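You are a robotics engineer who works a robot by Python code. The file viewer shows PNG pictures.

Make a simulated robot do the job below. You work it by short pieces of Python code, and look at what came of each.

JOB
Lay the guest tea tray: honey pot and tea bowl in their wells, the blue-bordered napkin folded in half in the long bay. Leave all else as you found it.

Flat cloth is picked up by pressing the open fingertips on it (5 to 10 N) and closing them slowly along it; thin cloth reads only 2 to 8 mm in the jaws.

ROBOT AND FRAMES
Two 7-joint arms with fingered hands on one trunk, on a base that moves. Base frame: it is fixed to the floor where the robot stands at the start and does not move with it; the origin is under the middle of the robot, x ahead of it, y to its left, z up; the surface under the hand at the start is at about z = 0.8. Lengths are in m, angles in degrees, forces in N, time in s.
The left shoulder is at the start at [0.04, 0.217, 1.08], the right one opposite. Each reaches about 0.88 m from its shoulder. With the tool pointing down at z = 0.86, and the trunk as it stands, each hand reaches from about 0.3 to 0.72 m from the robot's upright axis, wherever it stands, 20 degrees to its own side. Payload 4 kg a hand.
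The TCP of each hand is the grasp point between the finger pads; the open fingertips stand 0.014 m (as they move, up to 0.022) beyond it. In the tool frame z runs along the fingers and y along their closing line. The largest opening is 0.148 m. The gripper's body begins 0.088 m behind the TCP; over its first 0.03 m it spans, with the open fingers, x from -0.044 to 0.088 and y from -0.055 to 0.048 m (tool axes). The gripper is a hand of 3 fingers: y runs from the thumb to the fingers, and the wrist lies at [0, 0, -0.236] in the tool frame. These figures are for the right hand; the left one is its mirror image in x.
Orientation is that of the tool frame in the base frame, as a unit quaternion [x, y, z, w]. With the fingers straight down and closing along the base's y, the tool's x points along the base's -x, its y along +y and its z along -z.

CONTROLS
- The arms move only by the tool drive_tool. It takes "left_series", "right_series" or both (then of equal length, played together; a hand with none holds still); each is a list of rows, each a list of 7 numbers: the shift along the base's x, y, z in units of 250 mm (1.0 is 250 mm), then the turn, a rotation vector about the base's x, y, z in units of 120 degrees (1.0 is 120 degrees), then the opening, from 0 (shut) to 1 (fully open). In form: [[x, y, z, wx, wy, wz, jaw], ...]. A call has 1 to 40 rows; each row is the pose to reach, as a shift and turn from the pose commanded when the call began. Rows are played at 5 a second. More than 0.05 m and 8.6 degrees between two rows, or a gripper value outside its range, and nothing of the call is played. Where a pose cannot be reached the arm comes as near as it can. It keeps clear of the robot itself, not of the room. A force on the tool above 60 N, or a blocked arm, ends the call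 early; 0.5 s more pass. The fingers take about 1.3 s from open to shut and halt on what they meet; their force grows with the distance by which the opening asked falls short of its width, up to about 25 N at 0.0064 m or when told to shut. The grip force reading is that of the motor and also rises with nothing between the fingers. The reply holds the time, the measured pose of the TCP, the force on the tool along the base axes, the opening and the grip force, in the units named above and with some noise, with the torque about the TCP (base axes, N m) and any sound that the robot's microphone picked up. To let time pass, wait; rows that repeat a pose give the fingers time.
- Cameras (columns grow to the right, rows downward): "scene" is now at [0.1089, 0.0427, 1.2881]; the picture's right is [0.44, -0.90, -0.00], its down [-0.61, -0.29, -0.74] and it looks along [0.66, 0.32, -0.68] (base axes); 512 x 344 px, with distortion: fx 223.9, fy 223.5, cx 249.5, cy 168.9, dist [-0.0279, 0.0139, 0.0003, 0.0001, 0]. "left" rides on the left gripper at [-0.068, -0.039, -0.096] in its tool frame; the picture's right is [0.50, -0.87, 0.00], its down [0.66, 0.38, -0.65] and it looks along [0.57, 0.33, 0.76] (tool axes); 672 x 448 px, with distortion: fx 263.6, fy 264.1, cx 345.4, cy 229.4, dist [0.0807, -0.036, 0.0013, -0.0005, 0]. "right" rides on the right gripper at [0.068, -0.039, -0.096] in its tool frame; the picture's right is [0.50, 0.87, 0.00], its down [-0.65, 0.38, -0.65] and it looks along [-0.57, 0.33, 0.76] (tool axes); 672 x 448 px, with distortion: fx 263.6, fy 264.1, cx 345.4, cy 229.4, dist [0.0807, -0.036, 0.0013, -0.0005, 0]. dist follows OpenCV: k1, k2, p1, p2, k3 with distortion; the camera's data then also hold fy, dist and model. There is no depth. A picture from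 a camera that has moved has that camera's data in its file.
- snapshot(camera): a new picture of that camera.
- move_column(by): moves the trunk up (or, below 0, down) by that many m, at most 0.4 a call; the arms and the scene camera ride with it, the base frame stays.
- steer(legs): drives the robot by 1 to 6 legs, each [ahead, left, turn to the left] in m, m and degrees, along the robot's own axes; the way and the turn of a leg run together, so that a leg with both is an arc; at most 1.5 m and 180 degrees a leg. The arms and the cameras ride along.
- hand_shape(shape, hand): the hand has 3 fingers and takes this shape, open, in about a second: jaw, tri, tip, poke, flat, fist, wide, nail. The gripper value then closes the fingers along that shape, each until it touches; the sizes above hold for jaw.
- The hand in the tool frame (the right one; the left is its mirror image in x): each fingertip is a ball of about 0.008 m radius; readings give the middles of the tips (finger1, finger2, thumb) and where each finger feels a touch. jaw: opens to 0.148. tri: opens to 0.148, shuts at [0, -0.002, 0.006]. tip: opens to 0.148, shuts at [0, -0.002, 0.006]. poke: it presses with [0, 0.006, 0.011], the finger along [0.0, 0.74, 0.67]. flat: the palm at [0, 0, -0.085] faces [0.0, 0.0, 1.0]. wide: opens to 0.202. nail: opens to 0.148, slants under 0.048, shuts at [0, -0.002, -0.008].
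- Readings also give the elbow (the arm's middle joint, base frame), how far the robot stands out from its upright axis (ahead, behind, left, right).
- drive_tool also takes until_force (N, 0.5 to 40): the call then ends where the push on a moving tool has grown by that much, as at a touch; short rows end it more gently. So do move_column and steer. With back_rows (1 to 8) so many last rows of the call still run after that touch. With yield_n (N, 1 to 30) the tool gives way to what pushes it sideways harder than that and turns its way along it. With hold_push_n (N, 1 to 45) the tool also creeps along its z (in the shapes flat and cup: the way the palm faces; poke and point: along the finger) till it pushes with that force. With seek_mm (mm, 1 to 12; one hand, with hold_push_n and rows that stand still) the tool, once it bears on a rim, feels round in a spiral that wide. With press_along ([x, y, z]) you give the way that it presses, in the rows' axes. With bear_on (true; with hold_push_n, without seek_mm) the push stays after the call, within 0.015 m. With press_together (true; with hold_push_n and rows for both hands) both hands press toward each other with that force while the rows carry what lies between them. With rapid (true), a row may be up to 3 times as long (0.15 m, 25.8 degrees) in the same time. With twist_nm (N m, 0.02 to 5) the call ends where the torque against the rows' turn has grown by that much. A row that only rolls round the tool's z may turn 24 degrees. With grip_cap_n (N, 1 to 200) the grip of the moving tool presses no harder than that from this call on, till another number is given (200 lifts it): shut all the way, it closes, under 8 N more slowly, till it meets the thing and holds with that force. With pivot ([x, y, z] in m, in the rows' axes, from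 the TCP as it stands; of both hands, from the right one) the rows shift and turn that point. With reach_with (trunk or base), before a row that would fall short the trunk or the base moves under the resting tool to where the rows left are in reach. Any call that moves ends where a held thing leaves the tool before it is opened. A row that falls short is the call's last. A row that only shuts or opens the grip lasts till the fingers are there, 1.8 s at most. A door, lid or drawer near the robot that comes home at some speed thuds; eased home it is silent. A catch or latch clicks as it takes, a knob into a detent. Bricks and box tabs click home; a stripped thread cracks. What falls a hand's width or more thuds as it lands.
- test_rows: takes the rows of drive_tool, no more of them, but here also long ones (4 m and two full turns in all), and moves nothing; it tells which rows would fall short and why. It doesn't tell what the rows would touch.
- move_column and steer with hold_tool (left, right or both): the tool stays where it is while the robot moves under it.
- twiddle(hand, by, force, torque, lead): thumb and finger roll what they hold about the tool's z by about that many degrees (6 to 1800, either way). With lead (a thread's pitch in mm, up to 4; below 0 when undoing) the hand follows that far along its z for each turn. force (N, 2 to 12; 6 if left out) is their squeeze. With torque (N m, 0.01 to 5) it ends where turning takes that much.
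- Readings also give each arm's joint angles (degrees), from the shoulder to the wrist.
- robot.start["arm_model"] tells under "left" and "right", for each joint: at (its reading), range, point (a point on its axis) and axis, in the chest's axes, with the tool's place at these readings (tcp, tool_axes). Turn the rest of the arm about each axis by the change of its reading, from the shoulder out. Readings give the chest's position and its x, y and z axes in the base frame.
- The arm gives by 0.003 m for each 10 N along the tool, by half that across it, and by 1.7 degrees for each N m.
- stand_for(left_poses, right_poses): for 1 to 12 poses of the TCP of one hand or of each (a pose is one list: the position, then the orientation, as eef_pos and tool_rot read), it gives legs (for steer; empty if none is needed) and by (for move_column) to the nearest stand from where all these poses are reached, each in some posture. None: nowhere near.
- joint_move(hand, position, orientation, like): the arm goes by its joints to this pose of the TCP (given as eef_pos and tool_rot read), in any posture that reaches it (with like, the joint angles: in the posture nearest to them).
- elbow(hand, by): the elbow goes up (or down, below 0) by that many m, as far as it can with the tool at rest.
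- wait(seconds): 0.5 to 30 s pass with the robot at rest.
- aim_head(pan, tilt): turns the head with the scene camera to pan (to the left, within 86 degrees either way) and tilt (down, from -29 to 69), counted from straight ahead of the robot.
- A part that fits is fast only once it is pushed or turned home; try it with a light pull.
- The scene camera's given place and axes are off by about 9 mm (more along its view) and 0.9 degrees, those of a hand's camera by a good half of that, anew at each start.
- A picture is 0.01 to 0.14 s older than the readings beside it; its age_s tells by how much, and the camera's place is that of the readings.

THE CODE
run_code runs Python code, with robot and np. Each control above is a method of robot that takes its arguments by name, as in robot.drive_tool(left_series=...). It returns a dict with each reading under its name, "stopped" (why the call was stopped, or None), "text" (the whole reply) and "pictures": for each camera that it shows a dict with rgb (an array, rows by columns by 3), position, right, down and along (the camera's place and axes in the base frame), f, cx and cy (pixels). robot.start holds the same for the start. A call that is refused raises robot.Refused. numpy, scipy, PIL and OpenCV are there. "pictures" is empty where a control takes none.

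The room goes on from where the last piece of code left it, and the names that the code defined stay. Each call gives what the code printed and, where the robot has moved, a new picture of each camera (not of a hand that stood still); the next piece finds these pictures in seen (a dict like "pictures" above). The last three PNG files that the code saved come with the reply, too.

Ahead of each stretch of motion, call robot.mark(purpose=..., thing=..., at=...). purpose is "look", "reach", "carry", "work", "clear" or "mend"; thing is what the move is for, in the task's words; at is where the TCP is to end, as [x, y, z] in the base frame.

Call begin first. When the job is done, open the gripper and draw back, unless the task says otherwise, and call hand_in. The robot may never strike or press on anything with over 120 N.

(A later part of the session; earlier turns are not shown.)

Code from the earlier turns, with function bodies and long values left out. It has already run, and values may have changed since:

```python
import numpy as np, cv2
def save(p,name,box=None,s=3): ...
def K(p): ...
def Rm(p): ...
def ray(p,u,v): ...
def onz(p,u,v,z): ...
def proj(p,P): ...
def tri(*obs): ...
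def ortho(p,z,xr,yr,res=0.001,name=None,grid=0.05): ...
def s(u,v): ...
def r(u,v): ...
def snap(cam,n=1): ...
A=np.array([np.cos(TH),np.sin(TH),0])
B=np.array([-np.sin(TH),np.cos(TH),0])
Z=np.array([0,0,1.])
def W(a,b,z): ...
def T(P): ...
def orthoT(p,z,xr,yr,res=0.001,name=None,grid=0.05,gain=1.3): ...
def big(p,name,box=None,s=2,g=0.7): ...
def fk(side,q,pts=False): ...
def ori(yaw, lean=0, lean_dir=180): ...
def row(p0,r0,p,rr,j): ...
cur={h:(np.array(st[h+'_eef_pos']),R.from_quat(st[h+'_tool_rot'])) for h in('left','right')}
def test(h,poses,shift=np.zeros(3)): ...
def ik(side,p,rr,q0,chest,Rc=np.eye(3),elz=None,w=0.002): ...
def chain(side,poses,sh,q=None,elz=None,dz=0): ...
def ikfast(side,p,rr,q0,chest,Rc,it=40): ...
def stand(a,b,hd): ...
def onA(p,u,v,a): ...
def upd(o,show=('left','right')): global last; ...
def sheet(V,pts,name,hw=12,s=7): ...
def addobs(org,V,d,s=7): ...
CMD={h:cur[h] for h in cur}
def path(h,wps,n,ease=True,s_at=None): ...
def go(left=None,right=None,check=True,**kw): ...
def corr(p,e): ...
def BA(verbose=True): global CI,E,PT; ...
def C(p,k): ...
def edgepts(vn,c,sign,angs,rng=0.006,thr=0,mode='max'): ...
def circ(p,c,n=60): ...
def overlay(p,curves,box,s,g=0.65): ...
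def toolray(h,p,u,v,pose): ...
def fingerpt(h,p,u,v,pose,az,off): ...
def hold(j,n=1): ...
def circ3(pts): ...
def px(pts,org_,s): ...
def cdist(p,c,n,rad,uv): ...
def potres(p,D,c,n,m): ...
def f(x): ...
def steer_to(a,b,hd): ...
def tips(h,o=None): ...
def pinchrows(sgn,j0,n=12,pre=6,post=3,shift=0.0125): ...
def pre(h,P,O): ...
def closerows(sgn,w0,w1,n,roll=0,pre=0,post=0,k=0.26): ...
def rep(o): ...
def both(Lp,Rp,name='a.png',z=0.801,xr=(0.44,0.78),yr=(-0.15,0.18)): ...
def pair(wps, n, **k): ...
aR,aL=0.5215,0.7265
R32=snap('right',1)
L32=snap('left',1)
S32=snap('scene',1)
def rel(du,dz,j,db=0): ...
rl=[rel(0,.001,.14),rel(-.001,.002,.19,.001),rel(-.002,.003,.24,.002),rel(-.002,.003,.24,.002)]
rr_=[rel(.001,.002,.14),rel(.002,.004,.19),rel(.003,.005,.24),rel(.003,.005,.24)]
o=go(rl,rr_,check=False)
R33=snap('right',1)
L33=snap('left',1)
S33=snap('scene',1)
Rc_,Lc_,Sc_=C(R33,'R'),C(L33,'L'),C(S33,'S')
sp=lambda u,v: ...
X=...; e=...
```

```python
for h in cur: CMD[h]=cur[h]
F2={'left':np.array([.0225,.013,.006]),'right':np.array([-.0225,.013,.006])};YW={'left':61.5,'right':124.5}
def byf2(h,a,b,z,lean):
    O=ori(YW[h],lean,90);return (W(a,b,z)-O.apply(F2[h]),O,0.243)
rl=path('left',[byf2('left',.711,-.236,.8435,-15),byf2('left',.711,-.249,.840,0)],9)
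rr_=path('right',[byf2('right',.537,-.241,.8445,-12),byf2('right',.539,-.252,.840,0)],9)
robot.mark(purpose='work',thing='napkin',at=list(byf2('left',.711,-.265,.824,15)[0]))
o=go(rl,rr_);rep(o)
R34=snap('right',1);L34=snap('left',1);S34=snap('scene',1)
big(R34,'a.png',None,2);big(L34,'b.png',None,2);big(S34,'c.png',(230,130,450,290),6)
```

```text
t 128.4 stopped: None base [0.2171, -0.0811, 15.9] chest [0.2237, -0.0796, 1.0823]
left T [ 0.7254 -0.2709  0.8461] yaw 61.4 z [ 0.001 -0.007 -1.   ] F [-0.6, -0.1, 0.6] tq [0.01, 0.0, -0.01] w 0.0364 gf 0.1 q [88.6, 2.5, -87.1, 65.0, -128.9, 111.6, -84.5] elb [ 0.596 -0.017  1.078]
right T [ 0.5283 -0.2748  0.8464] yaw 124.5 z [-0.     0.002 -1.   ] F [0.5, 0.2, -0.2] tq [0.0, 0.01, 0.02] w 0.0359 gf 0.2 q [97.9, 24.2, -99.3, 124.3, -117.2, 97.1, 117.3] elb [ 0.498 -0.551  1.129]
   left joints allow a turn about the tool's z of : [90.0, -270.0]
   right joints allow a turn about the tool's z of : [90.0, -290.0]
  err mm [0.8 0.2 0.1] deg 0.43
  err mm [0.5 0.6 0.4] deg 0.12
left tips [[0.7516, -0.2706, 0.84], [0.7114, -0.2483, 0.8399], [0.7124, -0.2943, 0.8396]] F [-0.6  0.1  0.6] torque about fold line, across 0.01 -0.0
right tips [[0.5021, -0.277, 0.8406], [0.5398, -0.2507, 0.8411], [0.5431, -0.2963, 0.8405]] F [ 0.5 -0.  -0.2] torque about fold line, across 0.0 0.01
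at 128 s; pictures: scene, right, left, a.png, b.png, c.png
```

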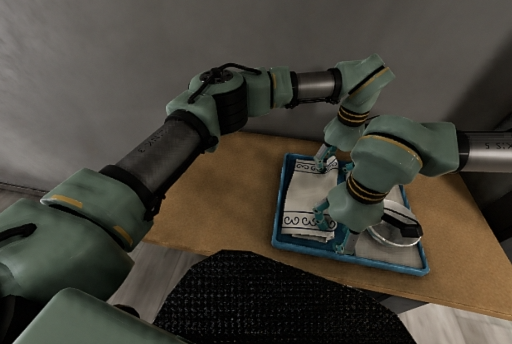

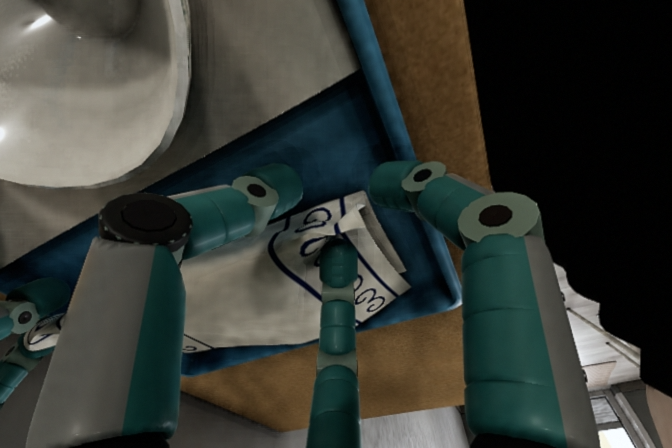

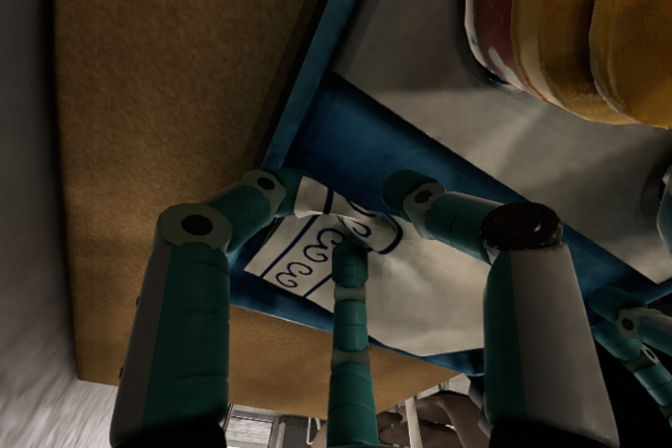

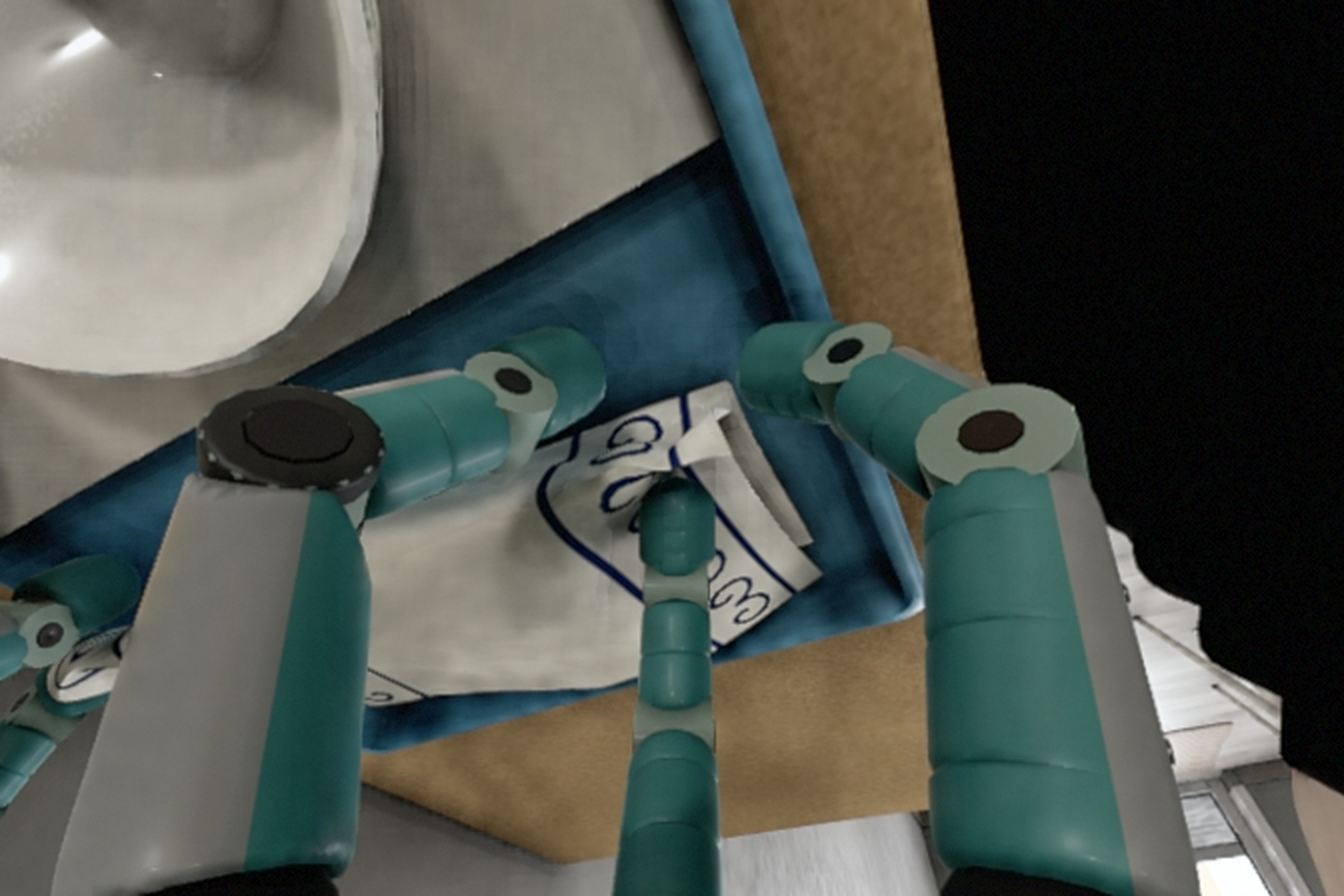

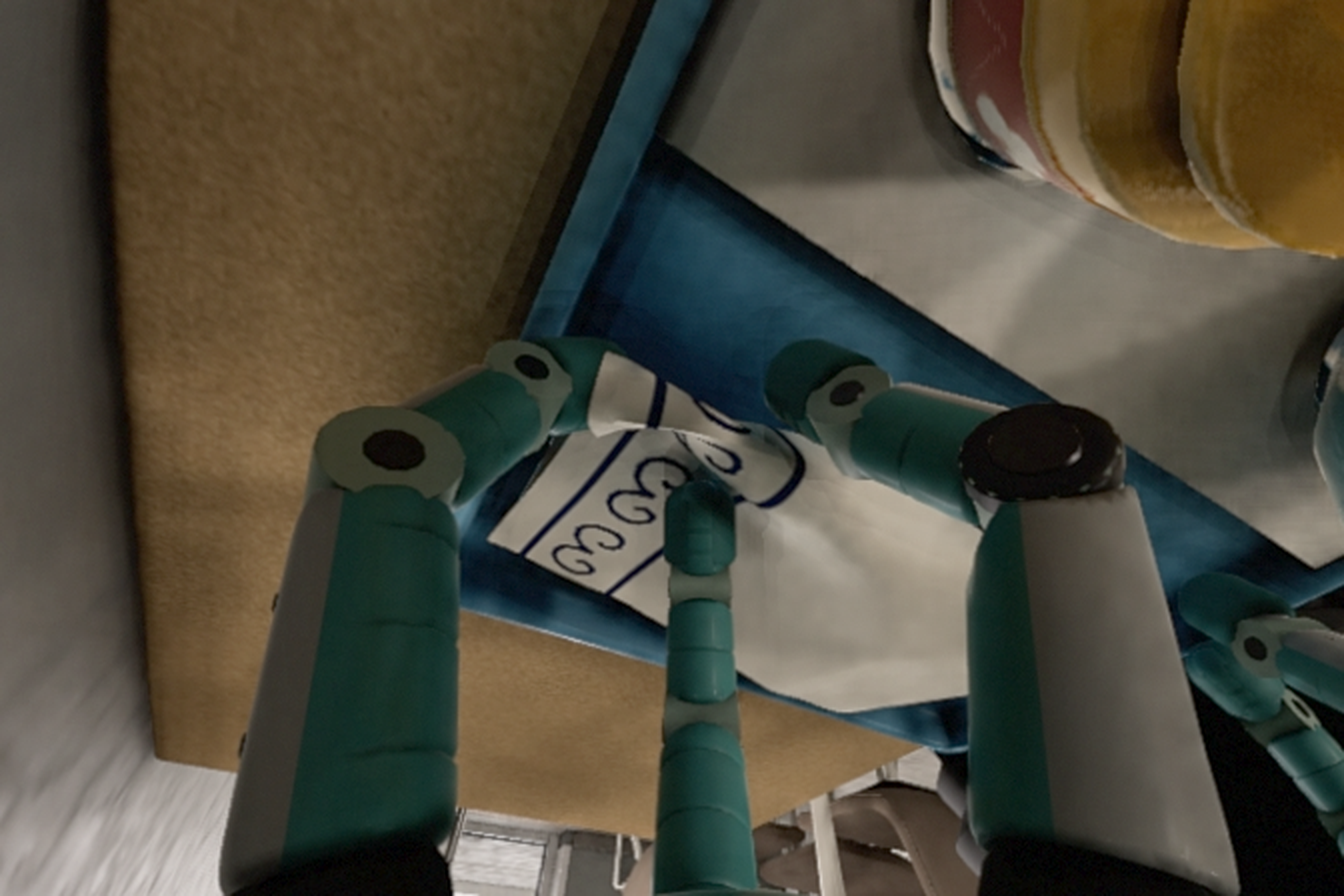

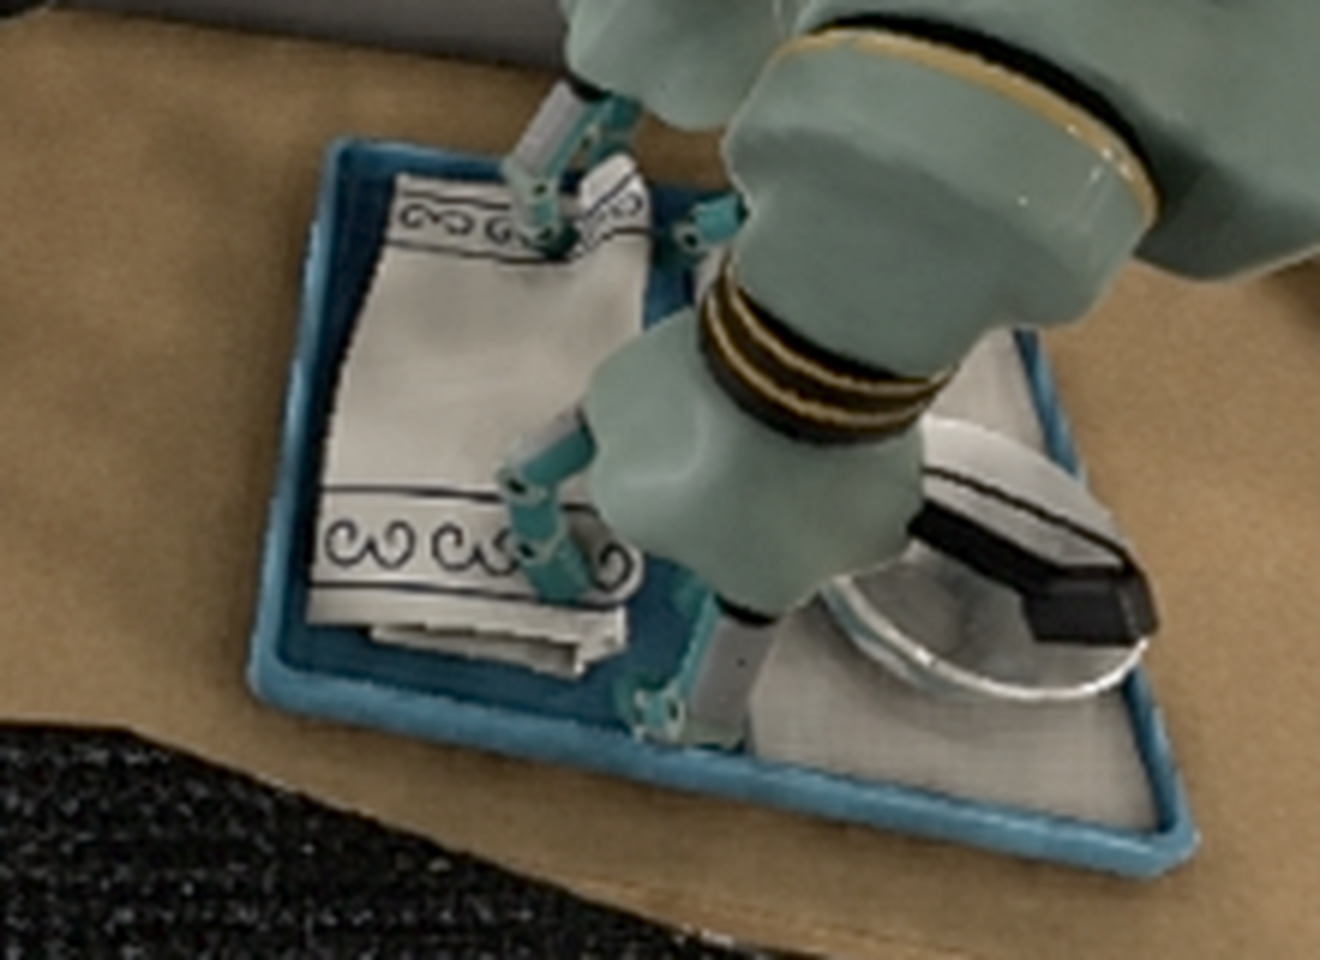

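```python
Rc_,Lc_,Sc_=C(R34,'R'),C(L34,'L'),C(S34,'S')
sp=lambda u,v:(Sc_,230+u/6-.4,130+v/6-.4)
for n,obs in[('lower near corner',[(Rc_,406,272),sp(373,638)]),('top near corner',[(Rc_,410.5,288),sp(307,622)]),('kink1',[(Rc_,364,190.5),sp(580,676)]),('top far corner',[(Lc_,244,271),sp(397,175)]),('far apex',[(Lc_,298,216),sp(622,155)])]:
    X,e=tri(*obs);print(n,T(X),e)
big(L34,'a.png',(220,150,430,320),6,0.6);big(R34,'b.png',(250,165,440,340),6,0.6)
```

```text
lower near corner [ 0.516  -0.1863  0.8117] [0.0002, 0.0002]
top near corner [ 0.5193 -0.1616  0.808 ] [0.0, 0.0]
kink1 [ 0.5171 -0.2624  0.8099] [0.0011, 0.0011]
top far corner [ 0.7556 -0.1751  0.8184] [0.0011, 0.0011]
far apex [ 0.7514 -0.2707  0.8565] [0.0012, 0.0012]
at 128 s; pictures: a.png, b.png
```

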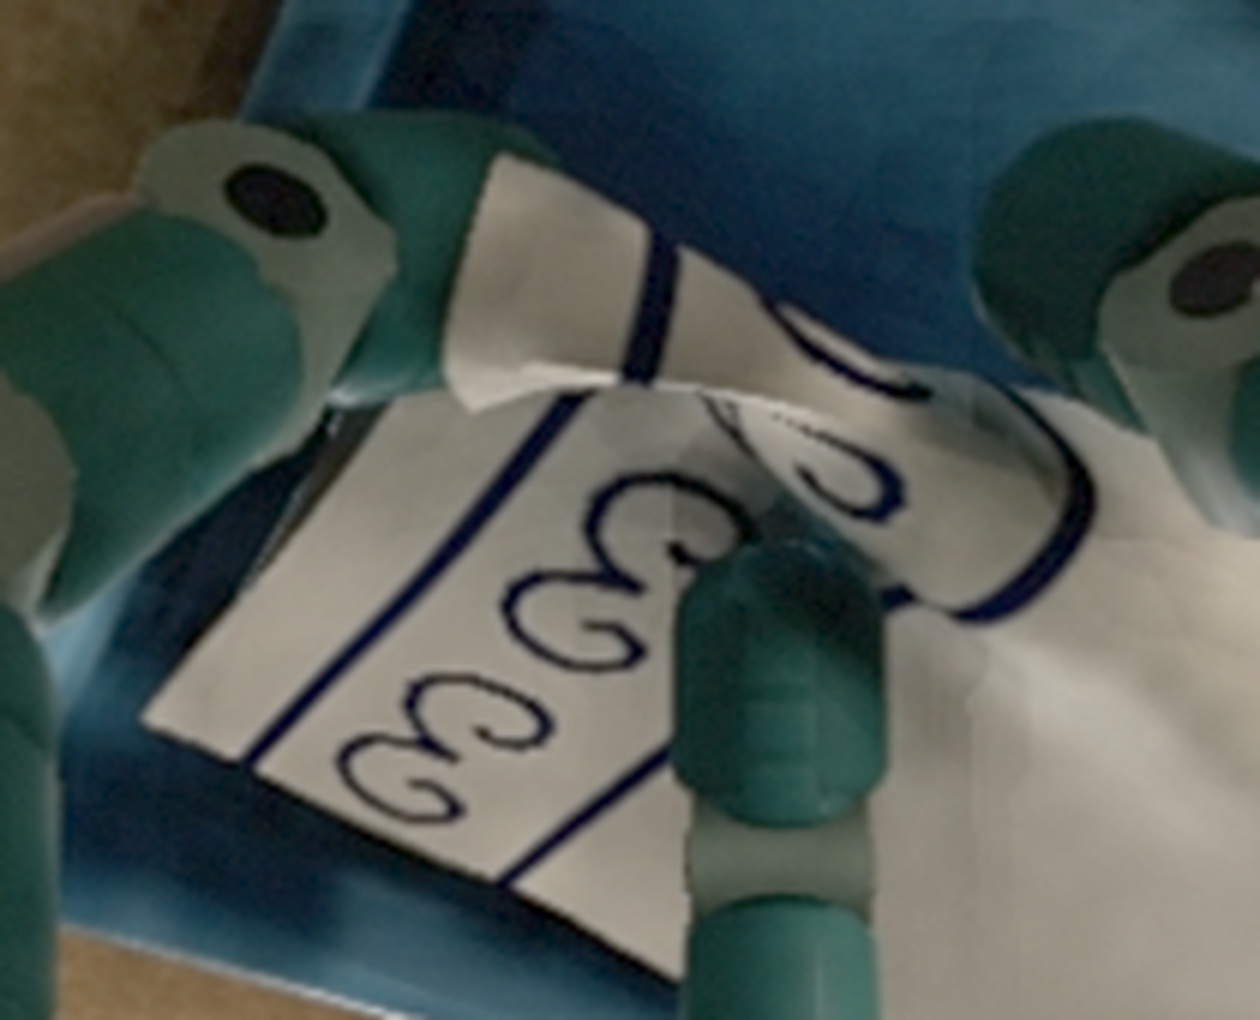

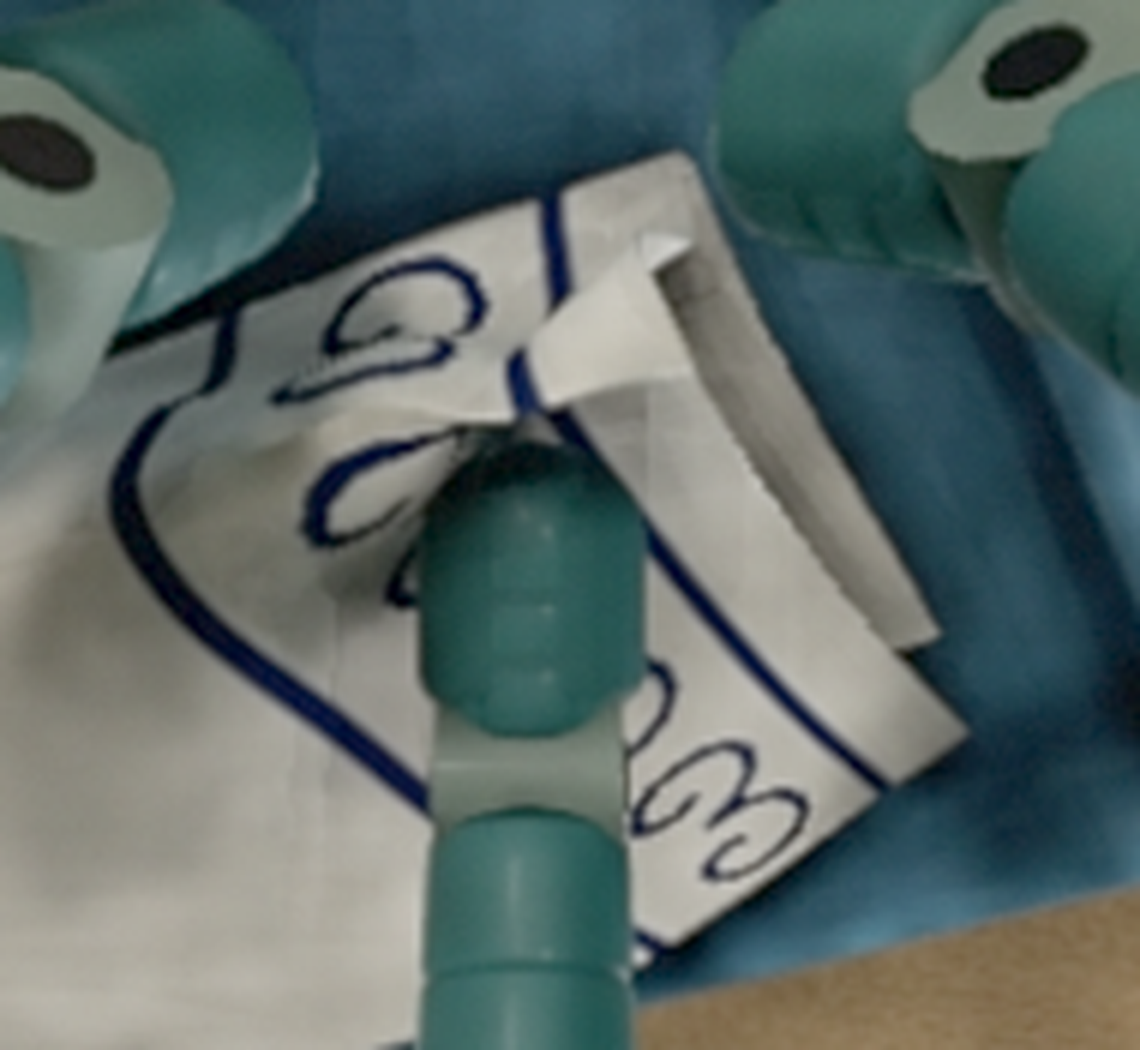

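```python
for h in cur: CMD[h]=cur[h]
def byf2(h,a,b,z,lean,w=0.036):
    r_=w/2+.008;f=np.array([(1 if h=='left' else -1)*.866*r_,.5*r_,.006])
    O=ori(YW[h],lean,90);return (W(a,b,z)-O.apply(f),O,w/.148)
rl=path('left',[byf2('left',.712,-.252,.838,8,.054),byf2('left',.712,-.261,.832,18,.054),byf2('left',.712,-.268,.825,25,.054)],10)
rr_=path('right',[byf2('right',.540,-.258,.838,10),byf2('right',.540,-.266,.832,20),byf2('right',.540,-.272,.825,28)],10)
o=go(rl,rr_);rep(o)
R35=snap('right',1);L35=snap('left',1);S35=snap('scene',1)
big(R35,'a.png',None,2);big(L35,'b.png',None,2);big(S35,'c.png',(230,130,450,290),6)
```

```text
t 131.7 stopped: None base [0.2171, -0.0811, 15.9] chest [0.2235, -0.0778, 1.086]
left T [ 0.7303 -0.2945  0.8431] yaw 59.1 z [-0.001 -0.419 -0.908] F [-0.4, -0.6, 0.2] tq [0.01, -0.02, -0.02] w 0.054 gf 0.1 q [76.1, 12.2, -70.2, 76.5, -127.2, 95.1, -79.2] elb [0.598 0.049 1.009]
right T [ 0.529  -0.2916  0.8415] yaw 127.9 z [-0.003 -0.468 -0.884] F [0.7, 0.2, 0.1] tq [0.01, -0.06, 0.01] w 0.0359 gf 0.1 q [105.3, 4.7, -113.3, 115.2, -117.4, 111.8, 116.4] elb [ 0.531 -0.432  1.171]
   left joints allow a turn about the tool's z of : [100.0, -270.0]
   right joints allow a turn about the tool's z of : [90.0, -290.0]
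  err mm [ 0.  -2.   0.1] deg 0.22
  err mm [ 0.2 -1.7  0.2] deg 0.17
left tips [[0.7652, -0.2972, 0.8378], [0.7128, -0.2696, 0.8244], [0.7142, -0.3251, 0.8503]] F [-0.6 -0.4  0.2] torque about fold line, across 0.0 -0.02
right tips [[0.5028, -0.2963, 0.8375], [0.5404, -0.2728, 0.8255], [0.5438, -0.3134, 0.8463]] F [ 0.7 -0.1  0.1] torque about fold line, across -0.01 -0.06
at 132 s; pictures: scene, right, left, a.png, b.png, c.png
```

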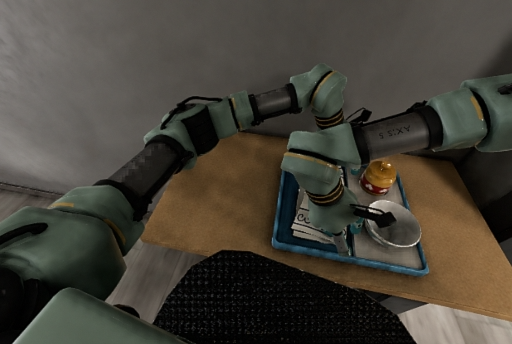

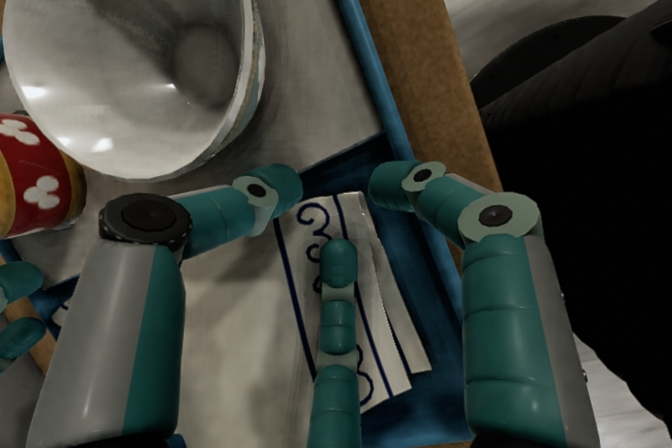

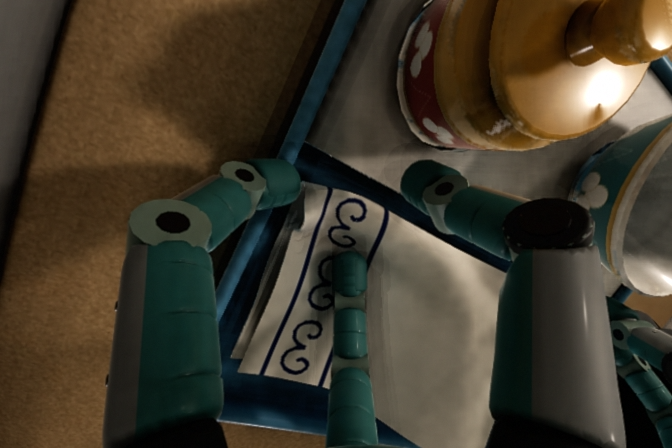

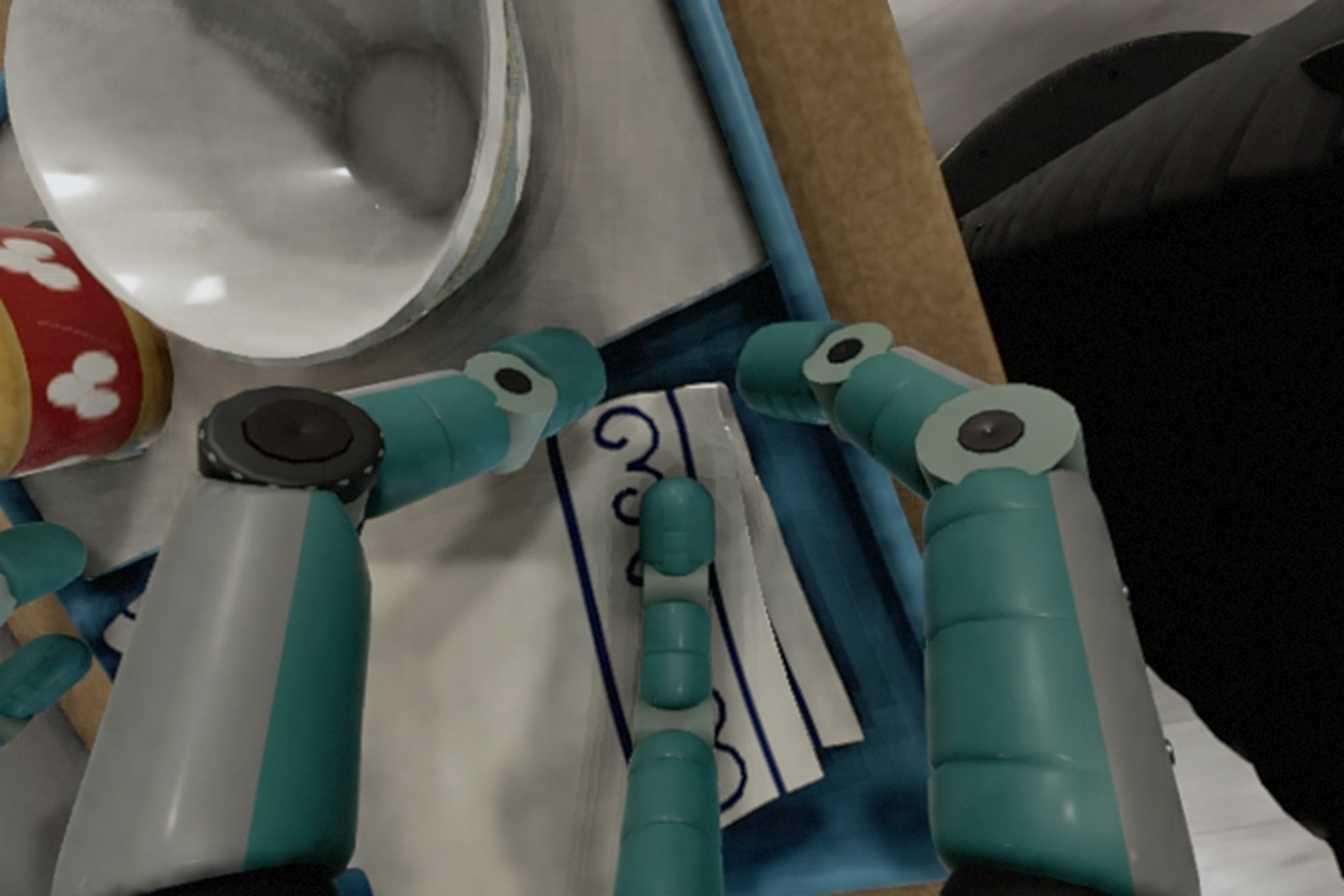

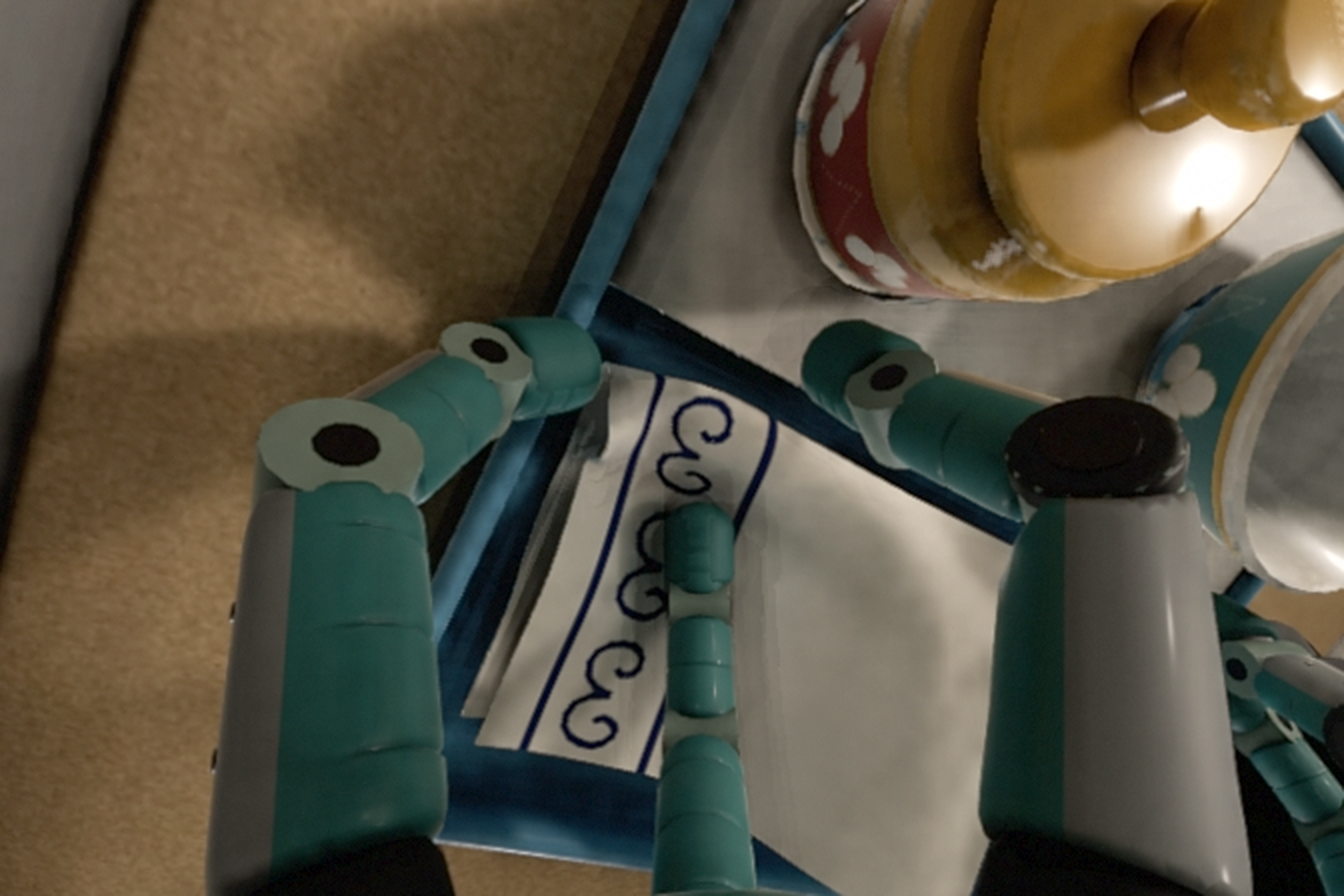

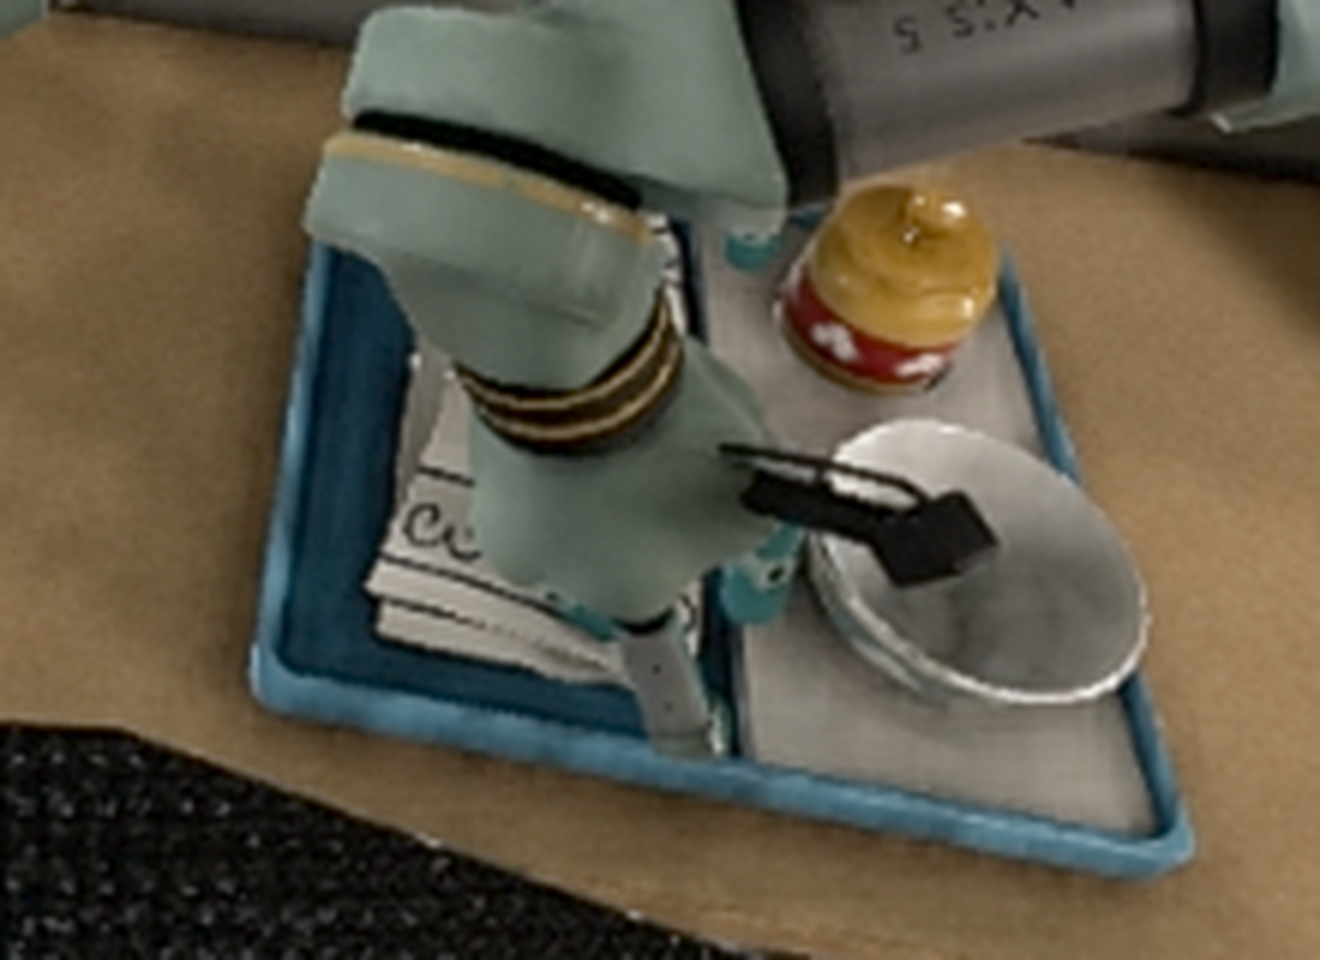

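```python
for h in cur: CMD[h]=cur[h]
robot.mark(purpose='clear',thing='napkin',at=list(cur['left'][0]+W(0,.012,.06)))
def lift(h):
    t=T(cur[h][0]);return path(h,[(W(t[0],t[1],t[2]+.02),None,None),(W(t[0],t[1]+.012,t[2]+.06),None,None)],9,s_at=[.4,1])
o=go(lift('left'),lift('right'));rep(o)
R36=snap('right',2);L36=snap('left',2);S36=snap('scene',1)
big(R36,'a.png',None,2);big(L36,'b.png',None,2);both(L36,R36,'c.png',0.81,(0.47,0.80),(-0.42,-0.12))
```

```text
t 133.9 stopped: None base [0.2171, -0.0811, 15.9] chest [0.2233, -0.0776, 1.086]
left T [ 0.7317 -0.2814  0.9033] yaw 59.1 z [-0.001 -0.419 -0.908] F [0.6, -0.5, -0.4] tq [0.01, 0.0, -0.04] w 0.054 gf 0.0 q [82.3, 13.9, -69.6, 78.0, -123.8, 99.7, -79.5] elb [0.603 0.058 1.047]
right T [ 0.5296 -0.2782  0.9023] yaw 128.1 z [-0.002 -0.475 -0.88 ] F [0.3, -1.1, -0.3] tq [-0.03, 0.0, 0.02] w 0.0359 gf 0.2 q [112.3, 4.0, -109.0, 113.7, -111.5, 115.8, 111.2] elb [ 0.518 -0.424  1.218]
   left joints allow a turn about the tool's z of : [90.0, -270.0]
   right joints allow a turn about the tool's z of : [90.0, -280.0]
  err mm [1.4 1.1 0.2] deg 0.0
  err mm [0.6 1.4 0.8] deg 0.47
left tips [[0.7666, -0.2842, 0.898], [0.7142, -0.2566, 0.8846], [0.7155, -0.3121, 0.9105]] F [ 0.3 -0.7 -0.4] torque about fold line, across 0.01 -0.0
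right tips [[0.5035, -0.283, 0.8983], [0.541, -0.2595, 0.8861], [0.5444, -0.3, 0.9073]] F [-0.2 -1.1 -0.3] torque about fold line, across -0.03 0.01
at 134 s; pictures: scene, right, left, a.png, b.png, c.png
```

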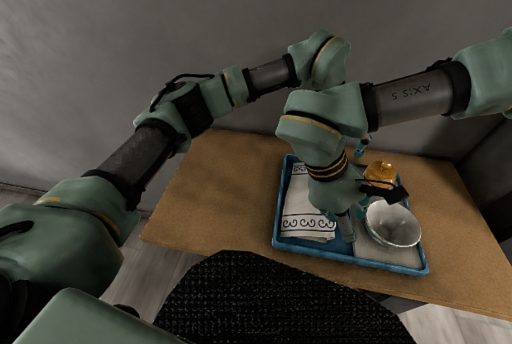

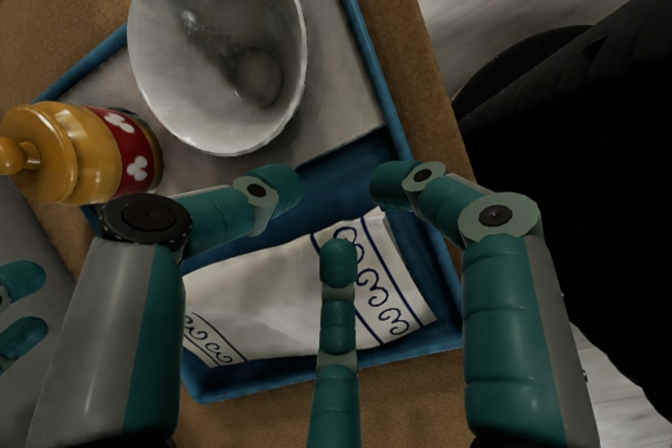

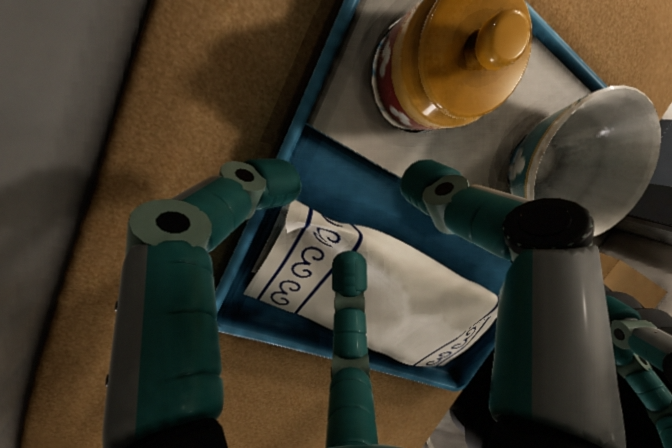

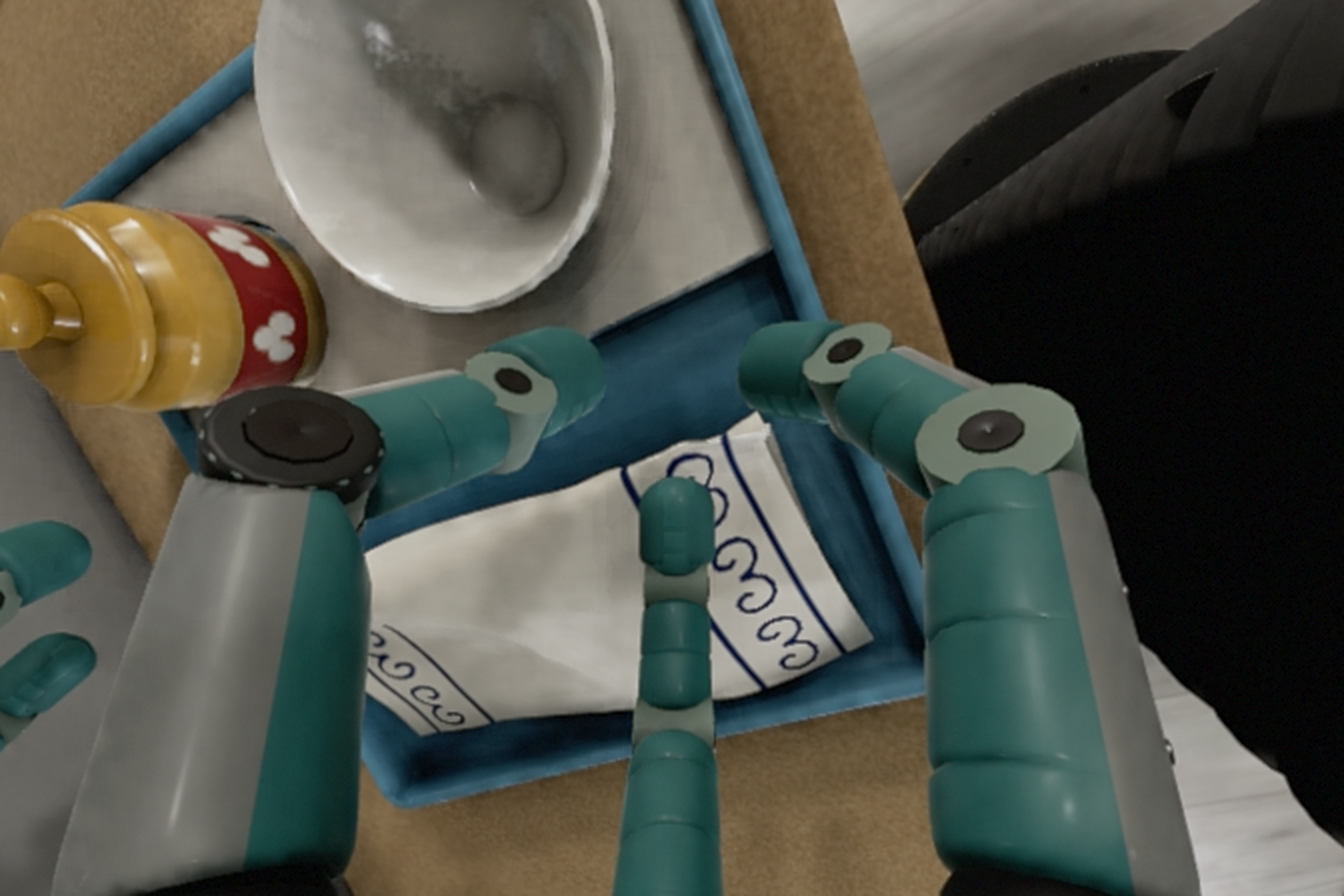

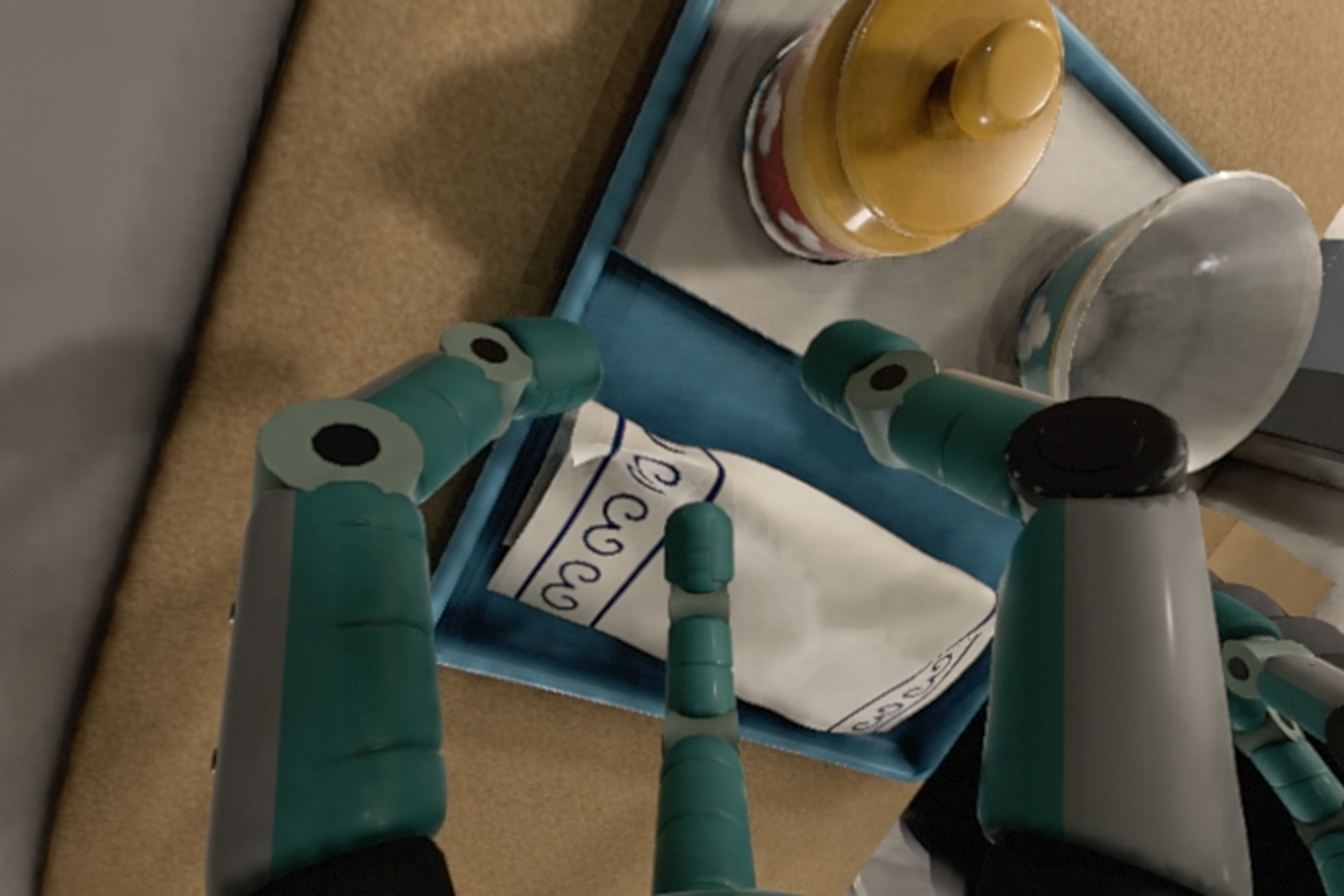

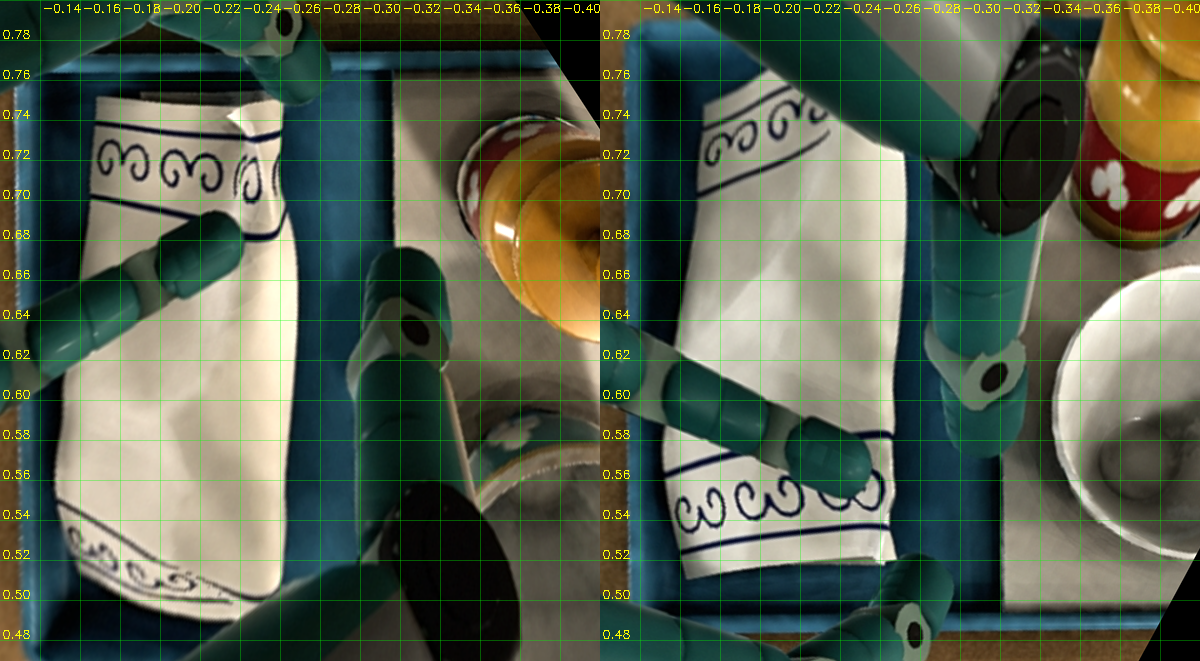

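```python
R36=snap('right',4);L36=snap('left',4);S36=snap('scene',6)
big(S36,'a.png',(268,195,352,255),15,0.6);big(R36,'b.png',(290,190,460,360),6.5,0.6);big(L36,'c.png',(225,185,385,330),7,0.6)
```

```text
at 134 s; pictures: a.png, b.png, c.png
```

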